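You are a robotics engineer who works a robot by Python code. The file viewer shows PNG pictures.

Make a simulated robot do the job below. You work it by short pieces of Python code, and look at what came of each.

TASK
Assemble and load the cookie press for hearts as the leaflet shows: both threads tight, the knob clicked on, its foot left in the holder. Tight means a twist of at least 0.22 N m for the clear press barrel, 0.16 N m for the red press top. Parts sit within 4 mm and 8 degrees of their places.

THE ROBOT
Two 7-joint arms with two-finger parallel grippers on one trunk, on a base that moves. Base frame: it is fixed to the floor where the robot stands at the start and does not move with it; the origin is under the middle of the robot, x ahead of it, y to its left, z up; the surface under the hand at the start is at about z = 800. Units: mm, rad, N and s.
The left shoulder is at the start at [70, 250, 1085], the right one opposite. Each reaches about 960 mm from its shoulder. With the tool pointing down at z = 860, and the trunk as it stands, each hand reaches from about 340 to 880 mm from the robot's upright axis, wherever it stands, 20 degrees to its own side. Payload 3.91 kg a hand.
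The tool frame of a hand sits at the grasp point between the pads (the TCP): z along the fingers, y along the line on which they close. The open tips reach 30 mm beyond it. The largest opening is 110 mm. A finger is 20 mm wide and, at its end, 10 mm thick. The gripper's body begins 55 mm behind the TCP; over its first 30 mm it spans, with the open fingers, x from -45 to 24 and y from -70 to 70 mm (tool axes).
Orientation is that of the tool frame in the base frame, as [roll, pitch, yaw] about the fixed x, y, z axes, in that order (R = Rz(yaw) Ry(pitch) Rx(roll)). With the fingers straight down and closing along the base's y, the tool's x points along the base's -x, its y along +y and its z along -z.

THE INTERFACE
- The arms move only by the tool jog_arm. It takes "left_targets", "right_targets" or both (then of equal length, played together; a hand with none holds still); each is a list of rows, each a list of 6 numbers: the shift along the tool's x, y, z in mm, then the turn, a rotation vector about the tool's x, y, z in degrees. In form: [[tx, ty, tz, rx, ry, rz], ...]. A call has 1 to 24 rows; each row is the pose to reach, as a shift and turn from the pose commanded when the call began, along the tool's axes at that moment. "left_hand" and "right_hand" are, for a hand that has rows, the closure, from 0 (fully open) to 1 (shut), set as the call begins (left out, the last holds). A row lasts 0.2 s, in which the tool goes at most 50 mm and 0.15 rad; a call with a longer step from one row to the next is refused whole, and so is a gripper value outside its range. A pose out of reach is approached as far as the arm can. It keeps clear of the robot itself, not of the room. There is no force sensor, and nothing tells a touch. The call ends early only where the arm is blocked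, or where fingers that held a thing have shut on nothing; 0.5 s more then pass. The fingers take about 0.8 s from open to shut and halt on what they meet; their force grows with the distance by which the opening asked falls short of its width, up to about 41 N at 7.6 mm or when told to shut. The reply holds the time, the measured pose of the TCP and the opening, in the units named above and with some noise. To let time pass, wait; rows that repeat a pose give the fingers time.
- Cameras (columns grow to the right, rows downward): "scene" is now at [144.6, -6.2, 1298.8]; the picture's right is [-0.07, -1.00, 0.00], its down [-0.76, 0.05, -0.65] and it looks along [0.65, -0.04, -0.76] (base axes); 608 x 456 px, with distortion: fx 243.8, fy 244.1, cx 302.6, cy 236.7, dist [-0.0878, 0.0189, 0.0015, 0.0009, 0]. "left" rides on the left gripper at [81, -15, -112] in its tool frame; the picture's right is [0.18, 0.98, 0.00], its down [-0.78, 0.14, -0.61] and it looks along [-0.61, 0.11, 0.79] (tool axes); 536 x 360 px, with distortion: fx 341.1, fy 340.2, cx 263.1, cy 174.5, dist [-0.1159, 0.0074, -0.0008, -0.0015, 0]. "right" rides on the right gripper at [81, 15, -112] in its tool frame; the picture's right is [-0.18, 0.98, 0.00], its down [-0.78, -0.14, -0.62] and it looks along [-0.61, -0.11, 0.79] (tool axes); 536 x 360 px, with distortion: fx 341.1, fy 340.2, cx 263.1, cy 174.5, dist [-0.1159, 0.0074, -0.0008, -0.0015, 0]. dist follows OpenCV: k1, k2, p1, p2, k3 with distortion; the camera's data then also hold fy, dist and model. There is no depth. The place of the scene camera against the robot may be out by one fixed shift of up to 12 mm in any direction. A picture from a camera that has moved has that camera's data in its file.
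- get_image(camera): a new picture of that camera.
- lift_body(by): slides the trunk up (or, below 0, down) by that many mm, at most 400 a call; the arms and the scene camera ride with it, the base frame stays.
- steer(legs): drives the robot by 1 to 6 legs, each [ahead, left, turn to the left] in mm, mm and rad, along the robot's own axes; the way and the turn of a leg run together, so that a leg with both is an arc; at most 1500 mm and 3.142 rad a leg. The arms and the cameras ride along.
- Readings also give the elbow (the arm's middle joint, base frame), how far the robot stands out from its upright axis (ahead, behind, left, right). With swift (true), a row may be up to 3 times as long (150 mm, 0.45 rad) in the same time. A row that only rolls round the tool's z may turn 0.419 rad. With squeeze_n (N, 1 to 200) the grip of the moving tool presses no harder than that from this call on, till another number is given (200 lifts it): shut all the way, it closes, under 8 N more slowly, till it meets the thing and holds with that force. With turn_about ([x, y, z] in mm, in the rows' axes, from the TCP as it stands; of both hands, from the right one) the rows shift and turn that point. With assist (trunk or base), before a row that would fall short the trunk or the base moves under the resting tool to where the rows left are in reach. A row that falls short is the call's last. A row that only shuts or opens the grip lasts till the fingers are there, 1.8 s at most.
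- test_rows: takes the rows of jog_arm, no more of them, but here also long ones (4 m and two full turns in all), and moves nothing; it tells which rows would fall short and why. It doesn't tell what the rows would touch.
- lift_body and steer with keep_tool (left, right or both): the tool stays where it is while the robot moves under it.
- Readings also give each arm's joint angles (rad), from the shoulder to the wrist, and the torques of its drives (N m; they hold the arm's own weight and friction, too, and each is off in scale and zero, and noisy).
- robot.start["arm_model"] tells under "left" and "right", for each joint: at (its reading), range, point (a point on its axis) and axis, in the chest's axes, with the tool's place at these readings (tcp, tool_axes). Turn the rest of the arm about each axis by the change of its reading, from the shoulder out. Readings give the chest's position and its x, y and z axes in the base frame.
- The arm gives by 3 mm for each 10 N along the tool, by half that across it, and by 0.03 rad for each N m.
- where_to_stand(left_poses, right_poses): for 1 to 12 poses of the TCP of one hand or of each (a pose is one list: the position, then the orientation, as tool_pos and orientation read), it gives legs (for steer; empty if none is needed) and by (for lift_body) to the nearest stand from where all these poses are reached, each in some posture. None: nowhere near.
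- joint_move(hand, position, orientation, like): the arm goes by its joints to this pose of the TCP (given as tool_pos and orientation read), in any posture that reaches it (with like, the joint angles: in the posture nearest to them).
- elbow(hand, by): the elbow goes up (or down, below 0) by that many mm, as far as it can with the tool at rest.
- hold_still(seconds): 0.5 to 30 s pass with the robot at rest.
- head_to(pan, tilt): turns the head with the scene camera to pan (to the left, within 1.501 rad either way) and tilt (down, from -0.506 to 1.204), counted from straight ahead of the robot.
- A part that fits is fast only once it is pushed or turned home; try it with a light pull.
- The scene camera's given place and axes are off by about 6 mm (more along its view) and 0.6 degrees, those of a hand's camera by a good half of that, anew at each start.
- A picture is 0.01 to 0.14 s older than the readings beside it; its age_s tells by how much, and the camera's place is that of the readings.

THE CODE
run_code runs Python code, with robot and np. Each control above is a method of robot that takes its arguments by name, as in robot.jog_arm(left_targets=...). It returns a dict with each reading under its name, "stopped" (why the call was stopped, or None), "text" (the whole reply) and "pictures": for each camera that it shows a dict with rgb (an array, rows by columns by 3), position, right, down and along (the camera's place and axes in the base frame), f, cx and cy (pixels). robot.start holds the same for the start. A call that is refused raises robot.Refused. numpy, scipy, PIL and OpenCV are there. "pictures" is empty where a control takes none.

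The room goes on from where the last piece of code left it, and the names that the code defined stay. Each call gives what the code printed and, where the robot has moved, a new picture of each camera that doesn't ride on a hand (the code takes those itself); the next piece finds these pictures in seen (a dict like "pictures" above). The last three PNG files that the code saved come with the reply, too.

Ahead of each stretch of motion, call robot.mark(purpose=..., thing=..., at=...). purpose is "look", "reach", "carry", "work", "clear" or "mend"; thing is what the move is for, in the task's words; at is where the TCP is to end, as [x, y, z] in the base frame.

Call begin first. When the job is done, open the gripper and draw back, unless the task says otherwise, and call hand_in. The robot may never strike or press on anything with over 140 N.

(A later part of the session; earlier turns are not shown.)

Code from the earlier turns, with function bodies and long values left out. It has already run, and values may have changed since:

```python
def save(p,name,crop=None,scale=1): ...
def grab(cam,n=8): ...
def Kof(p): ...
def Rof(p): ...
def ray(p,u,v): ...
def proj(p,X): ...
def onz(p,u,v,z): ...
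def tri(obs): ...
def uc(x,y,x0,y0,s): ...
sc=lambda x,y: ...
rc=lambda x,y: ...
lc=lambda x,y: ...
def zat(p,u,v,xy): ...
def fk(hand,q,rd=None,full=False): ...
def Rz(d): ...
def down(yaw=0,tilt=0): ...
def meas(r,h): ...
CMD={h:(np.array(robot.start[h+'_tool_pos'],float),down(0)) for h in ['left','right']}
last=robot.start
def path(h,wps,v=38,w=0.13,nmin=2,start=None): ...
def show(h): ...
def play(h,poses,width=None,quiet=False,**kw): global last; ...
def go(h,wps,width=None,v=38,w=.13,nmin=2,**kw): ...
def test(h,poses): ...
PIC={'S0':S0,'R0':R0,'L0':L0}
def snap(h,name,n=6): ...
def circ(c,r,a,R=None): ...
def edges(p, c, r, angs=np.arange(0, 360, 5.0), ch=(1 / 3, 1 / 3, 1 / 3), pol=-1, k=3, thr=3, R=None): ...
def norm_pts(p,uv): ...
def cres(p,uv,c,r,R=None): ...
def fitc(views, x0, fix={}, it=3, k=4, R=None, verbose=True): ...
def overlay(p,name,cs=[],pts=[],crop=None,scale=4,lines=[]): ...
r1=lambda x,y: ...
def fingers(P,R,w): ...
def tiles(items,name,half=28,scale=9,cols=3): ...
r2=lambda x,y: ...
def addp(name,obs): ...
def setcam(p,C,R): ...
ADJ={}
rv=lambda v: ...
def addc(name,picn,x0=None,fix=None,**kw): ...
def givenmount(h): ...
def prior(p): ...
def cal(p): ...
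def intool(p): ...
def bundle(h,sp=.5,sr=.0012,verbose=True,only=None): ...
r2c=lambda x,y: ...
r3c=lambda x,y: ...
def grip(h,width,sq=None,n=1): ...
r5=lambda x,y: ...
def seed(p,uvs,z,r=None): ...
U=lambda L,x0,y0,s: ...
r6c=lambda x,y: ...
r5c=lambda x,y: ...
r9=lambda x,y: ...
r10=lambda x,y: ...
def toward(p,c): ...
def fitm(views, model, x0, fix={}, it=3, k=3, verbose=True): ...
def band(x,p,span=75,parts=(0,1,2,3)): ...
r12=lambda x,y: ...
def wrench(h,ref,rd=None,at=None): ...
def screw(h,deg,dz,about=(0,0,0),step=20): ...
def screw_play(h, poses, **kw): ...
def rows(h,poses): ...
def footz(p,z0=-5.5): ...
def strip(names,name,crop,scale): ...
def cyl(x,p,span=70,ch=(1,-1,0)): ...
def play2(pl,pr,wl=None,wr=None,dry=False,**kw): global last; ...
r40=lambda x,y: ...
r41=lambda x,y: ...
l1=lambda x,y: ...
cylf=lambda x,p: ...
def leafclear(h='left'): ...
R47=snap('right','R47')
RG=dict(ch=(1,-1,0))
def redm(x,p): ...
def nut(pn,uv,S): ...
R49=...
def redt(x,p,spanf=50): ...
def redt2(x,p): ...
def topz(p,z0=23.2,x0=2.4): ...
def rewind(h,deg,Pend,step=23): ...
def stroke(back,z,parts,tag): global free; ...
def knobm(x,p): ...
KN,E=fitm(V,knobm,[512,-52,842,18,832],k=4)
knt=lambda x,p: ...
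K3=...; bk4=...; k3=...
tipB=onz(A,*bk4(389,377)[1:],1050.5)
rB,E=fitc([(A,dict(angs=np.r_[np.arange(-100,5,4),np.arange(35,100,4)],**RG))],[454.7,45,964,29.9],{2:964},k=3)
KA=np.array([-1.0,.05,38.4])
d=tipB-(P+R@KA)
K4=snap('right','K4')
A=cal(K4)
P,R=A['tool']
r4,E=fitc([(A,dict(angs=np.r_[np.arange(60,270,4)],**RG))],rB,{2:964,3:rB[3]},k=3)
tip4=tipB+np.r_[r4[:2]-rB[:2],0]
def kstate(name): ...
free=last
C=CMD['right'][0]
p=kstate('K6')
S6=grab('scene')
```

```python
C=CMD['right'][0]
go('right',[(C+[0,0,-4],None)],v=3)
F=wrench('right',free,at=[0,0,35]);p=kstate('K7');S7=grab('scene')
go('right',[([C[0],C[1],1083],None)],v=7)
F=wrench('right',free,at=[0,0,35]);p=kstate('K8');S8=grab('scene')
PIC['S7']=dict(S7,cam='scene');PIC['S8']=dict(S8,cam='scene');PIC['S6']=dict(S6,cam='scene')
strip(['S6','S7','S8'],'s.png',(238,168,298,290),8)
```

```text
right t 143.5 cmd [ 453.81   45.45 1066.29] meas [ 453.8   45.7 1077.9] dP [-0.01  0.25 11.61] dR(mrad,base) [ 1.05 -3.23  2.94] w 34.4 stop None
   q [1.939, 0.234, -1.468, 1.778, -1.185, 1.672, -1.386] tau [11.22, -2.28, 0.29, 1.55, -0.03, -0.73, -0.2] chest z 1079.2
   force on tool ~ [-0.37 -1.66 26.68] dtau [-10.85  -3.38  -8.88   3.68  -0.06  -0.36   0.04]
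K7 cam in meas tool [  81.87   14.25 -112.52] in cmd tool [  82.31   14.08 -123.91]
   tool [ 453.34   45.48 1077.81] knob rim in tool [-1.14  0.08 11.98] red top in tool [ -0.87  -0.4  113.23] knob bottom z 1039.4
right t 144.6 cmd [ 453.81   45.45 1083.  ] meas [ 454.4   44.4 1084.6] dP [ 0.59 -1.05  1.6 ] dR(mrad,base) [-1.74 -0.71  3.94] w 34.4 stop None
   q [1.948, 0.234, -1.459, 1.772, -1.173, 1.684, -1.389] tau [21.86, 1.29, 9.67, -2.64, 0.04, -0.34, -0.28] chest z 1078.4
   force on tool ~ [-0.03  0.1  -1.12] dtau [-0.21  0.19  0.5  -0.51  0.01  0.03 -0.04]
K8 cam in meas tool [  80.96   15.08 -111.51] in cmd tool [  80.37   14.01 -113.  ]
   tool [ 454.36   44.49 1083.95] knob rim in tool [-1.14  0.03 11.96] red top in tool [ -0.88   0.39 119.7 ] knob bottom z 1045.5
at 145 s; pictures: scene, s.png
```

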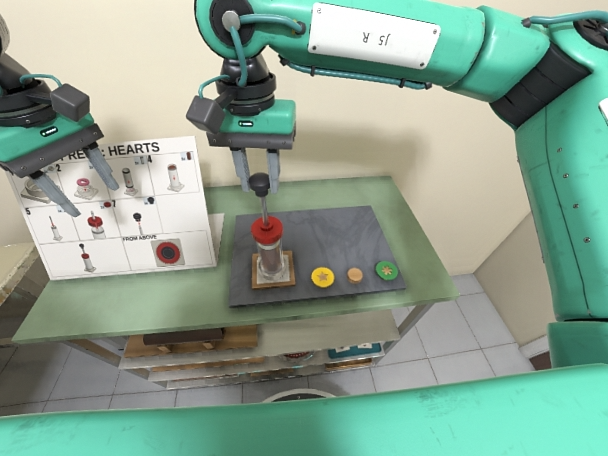

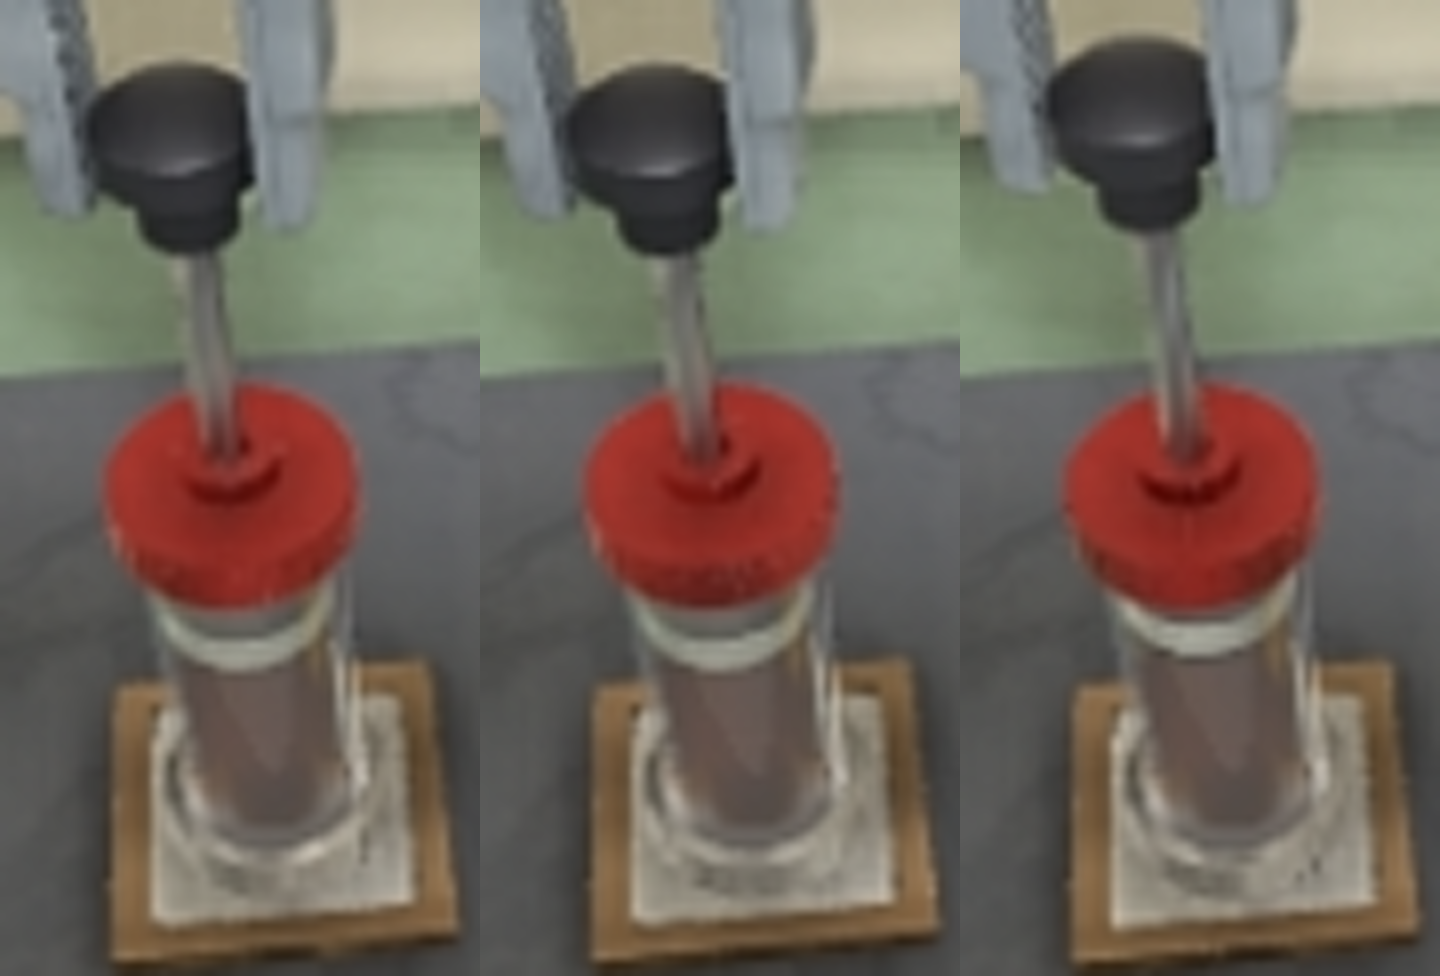

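```python
def stem(x,p):
    return [(x[:3],x[3],dict(angs=toward(p,x)+np.arange(-p['span'],p['span']+1,5.),pol=1,thr=1.5))]
Vs=[dict(ADJ['R2'],span=35),dict(ADJ['R5'],span=65),dict(cal(R49),span=35)]
st,E=fitm(Vs,stem,[KN[0],KN[1],815.4,10],{0:KN[0],1:KN[1]},k=2)
st2,E=fitm([dict(intool(K3),span=20)],stem,[-1.1,0,38.4,10],{0:-1.1,1:.05,3:st[3]},k=2)
print('knob bottom when pressed',st[2]+1077.7-853.8,1077.7-st2[2])
for n,uv,x0 in [('R54',uc(645,507,0,0,2.5),2.4),('R56',uc(410,999,170,0,4.5),2.5),('R47',uc(418,952,190,0,6),-1.2),('K4',uc(398,547,190,0,5.5),-1.0)]:
    p=PIC[n];print(n,'shoulder z',prior(p)[0][2]-zat(intool(p),*uv,(x0+4.9,1))[2])
# piston edge and knob in the scene pictures
for S in [S7,S8]:
    e=fitc([(S,dict(angs=np.arange(150,230,4),pol=-1,ch=(0,1,0)))],[454.5,45,915,21.7],{0:454.5,3:21.7},k=3,verbose=False)[0]
    r=fitc([(S,dict(angs=np.arange(140,240,4),**RG))],[454.5,45,948,30],{0:454.5,3:30},k=3,verbose=False)[0]
    k=fitc([(S,dict(angs=np.arange(130,250,6),pol=1))],[454.5,45,1040 if S is S7 else 1046,10],{0:454.5,3:10},k=3,verbose=False)[0]
    print('piston',e[2]-r[2],'knob',k[2]-r[2])
```

```text
fit [513.72 -51.77 814.8    9.96] n [[15], [27], [15]] rms 0.25 med 0.19
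fit [-1.1   0.05 40.29  9.96] n [[9]] rms 0.07 med 0.06
knob bottom when pressed 1038.697170974987 1037.4135402741456
R54 shoulder z 1041.0029402760958
R56 shoulder z 1040.8505083020555
R47 shoulder z 1039.0003346476087
K4 shoulder z 1039.2192553112668
piston -33.28518338008837 knob 86.54474121024646
piston -27.081224047618775 knob 92.66893599645687
at 145 s; pictures: none, as the robot has not moved
```

```python
robot.mark(purpose='carry',thing='plunger',at=[454,45,1077.7])
C=CMD['right'][0]
go('right',[([C[0],C[1]-.3,1075],None)],v=5)
F=wrench('right',free,at=[0,0,35]);p=kstate('K9')
robot.mark(purpose='clear',thing='knob',at=[455,-180,1135])
P,R=CMD['right']
ps=path('right',[([453.8,44.5,1122],None),([455,-20,1138],None),([458,-180,1135],None)],v=40)
t=robot.test_rows(right_targets=rows('right',ps));print(t['text'],np.array([q for q,_ in ps]))
if t['text'].startswith('every row'):
    grip('right',90)
    play('right',ps,width=110,squeeze_n=200)
    S9=grab('scene',10);save(S9,'s.png',(215,160,425,320),6)
    e=fitc([(S9,dict(angs=np.arange(150,230,4),pol=-1,ch=(0,1,0)))],[454.5,45,915,21.7],{0:454.5,3:21.7},k=3,verbose=False)[0]
    r=fitc([(S9,dict(angs=np.arange(140,240,4),**RG))],[454.5,45,948,30],{0:454.5,3:30},k=3,verbose=False)[0]
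    k=fitc([(S9,dict(angs=np.arange(130,250,6),pol=1))],[454.5,45,1037,10],{0:454.5,3:10},k=3,verbose=False)[0]
    print('piston',e[2]-r[2],'knob',k[2]-r[2])
```

```text
right t 145.6 cmd [ 453.81   45.15 1075.  ] meas [ 454.4   46.4 1076.9] dP [0.59 1.25 1.9 ] dR(mrad,base) [-1.4   1.26  3.94] w 34.4 stop None
   q [1.937, 0.234, -1.464, 1.777, -1.182, 1.679, -1.388] tau [19.4, 0.27, 6.84, -1.9, -0.29, -0.47, -0.27] chest z 1078.7
   force on tool ~ [-1.45 -0.5   6.58] dtau [-2.67 -0.83 -2.33  0.23 -0.32 -0.1  -0.03]
K9 cam in meas tool [  80.63   14.26 -112.44] in cmd tool [  80.22   15.46 -114.4 ]
   tool [ 454.46   46.06 1076.72] knob rim in tool [-1.14  0.09 11.99] red top in tool [ -0.36   0.33 113.47] knob bottom z 1038.3
every row is in reach [[ 453.8    45.08 1093.64]
 [ 453.8    44.48 1122.16]
 [ 454.33   15.73 1134.25]
 [ 455.13  -26.77 1138.  ]
 [ 455.8   -62.77 1137.94]
 [ 456.48  -99.04 1137.63]
 [ 457.16 -135.63 1136.85]
 [ 457.76 -167.   1135.66]
 [ 458.   -180.   1135.  ]]
right t 146.8 cmd [ 453.81   45.15 1075.  ] meas [ 454.    45.7 1075.5] dP [0.19 0.55 0.5 ] dR(mrad,base) [-7.18 -2.8   1.93] w 90.5 stop None
   q [1.936, 0.232, -1.468, 1.782, -1.189, 1.676, -1.384] tau [22.32, 0.64, 9.23, -2.38, 0.02, -0.45, -0.29] chest z 1078.5
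right t 149.2 cmd [ 458. -180. 1135.] meas [ 457.7 -180.4 1136.8] dP [-0.3 -0.4  1.8] dR(mrad,base) [ 4.35 -1.77  4.94] w 110.2 stop None
   q [2.094, 0.778, -1.508, 1.965, -1.052, 1.805, -1.709] tau [18.71, -4.8, 8.13, -3.48, 0.01, -0.33, -0.2] chest z 1080.0
piston -32.644880739004634 knob 87.4388719175962
at 149 s; pictures: scene, s.png
```

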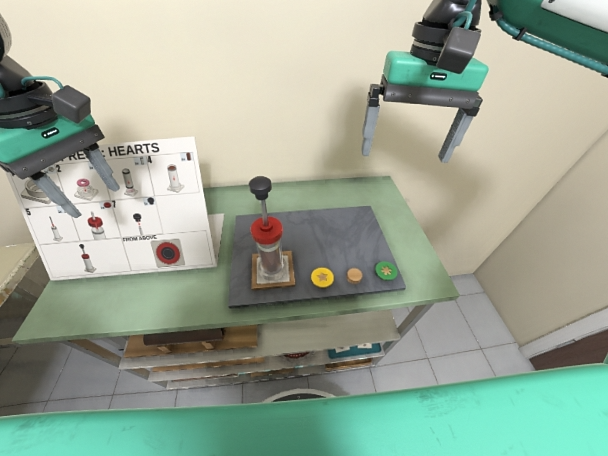

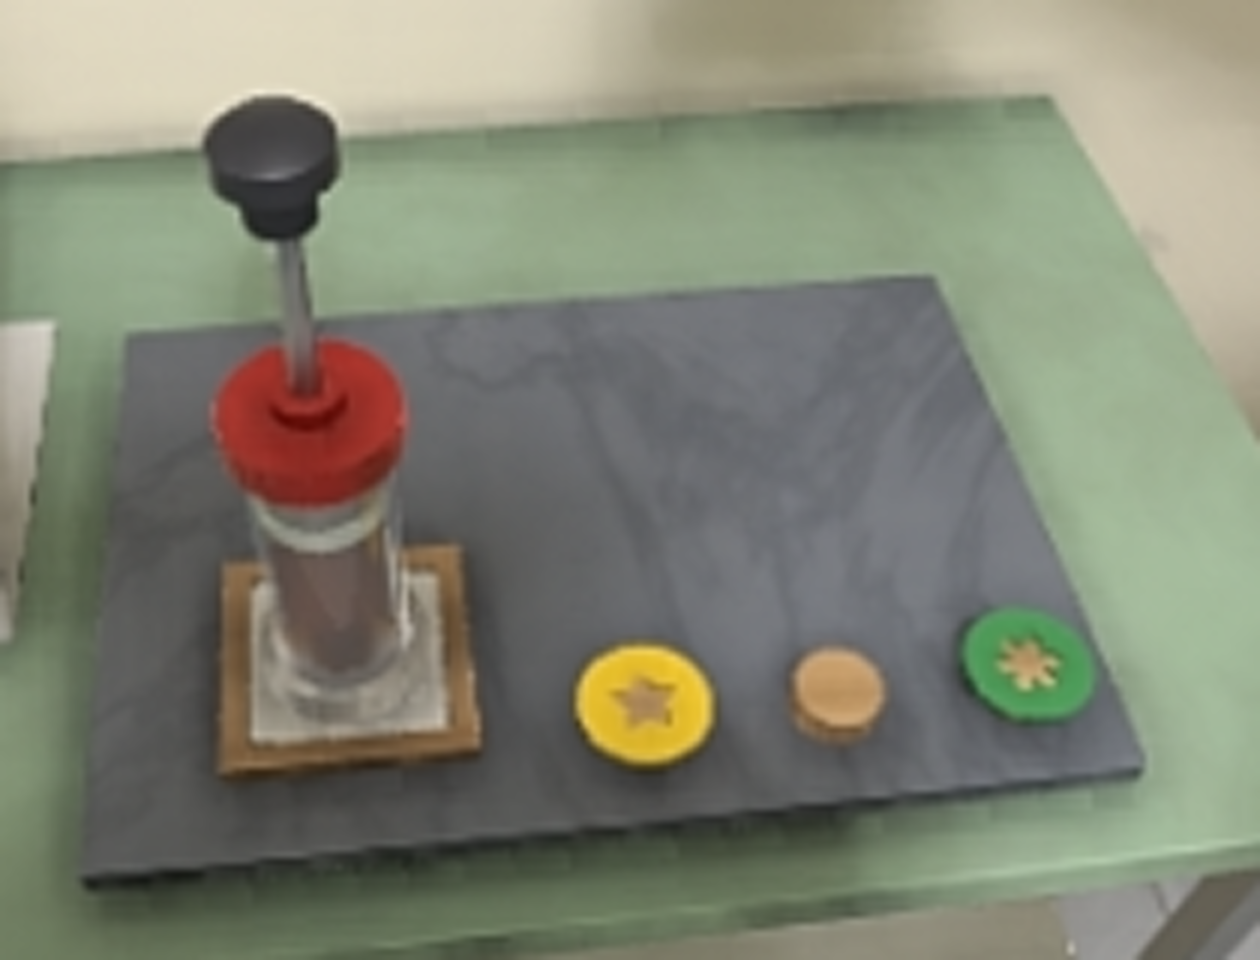

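Request:
hand_in()

```text
Handed in.
```

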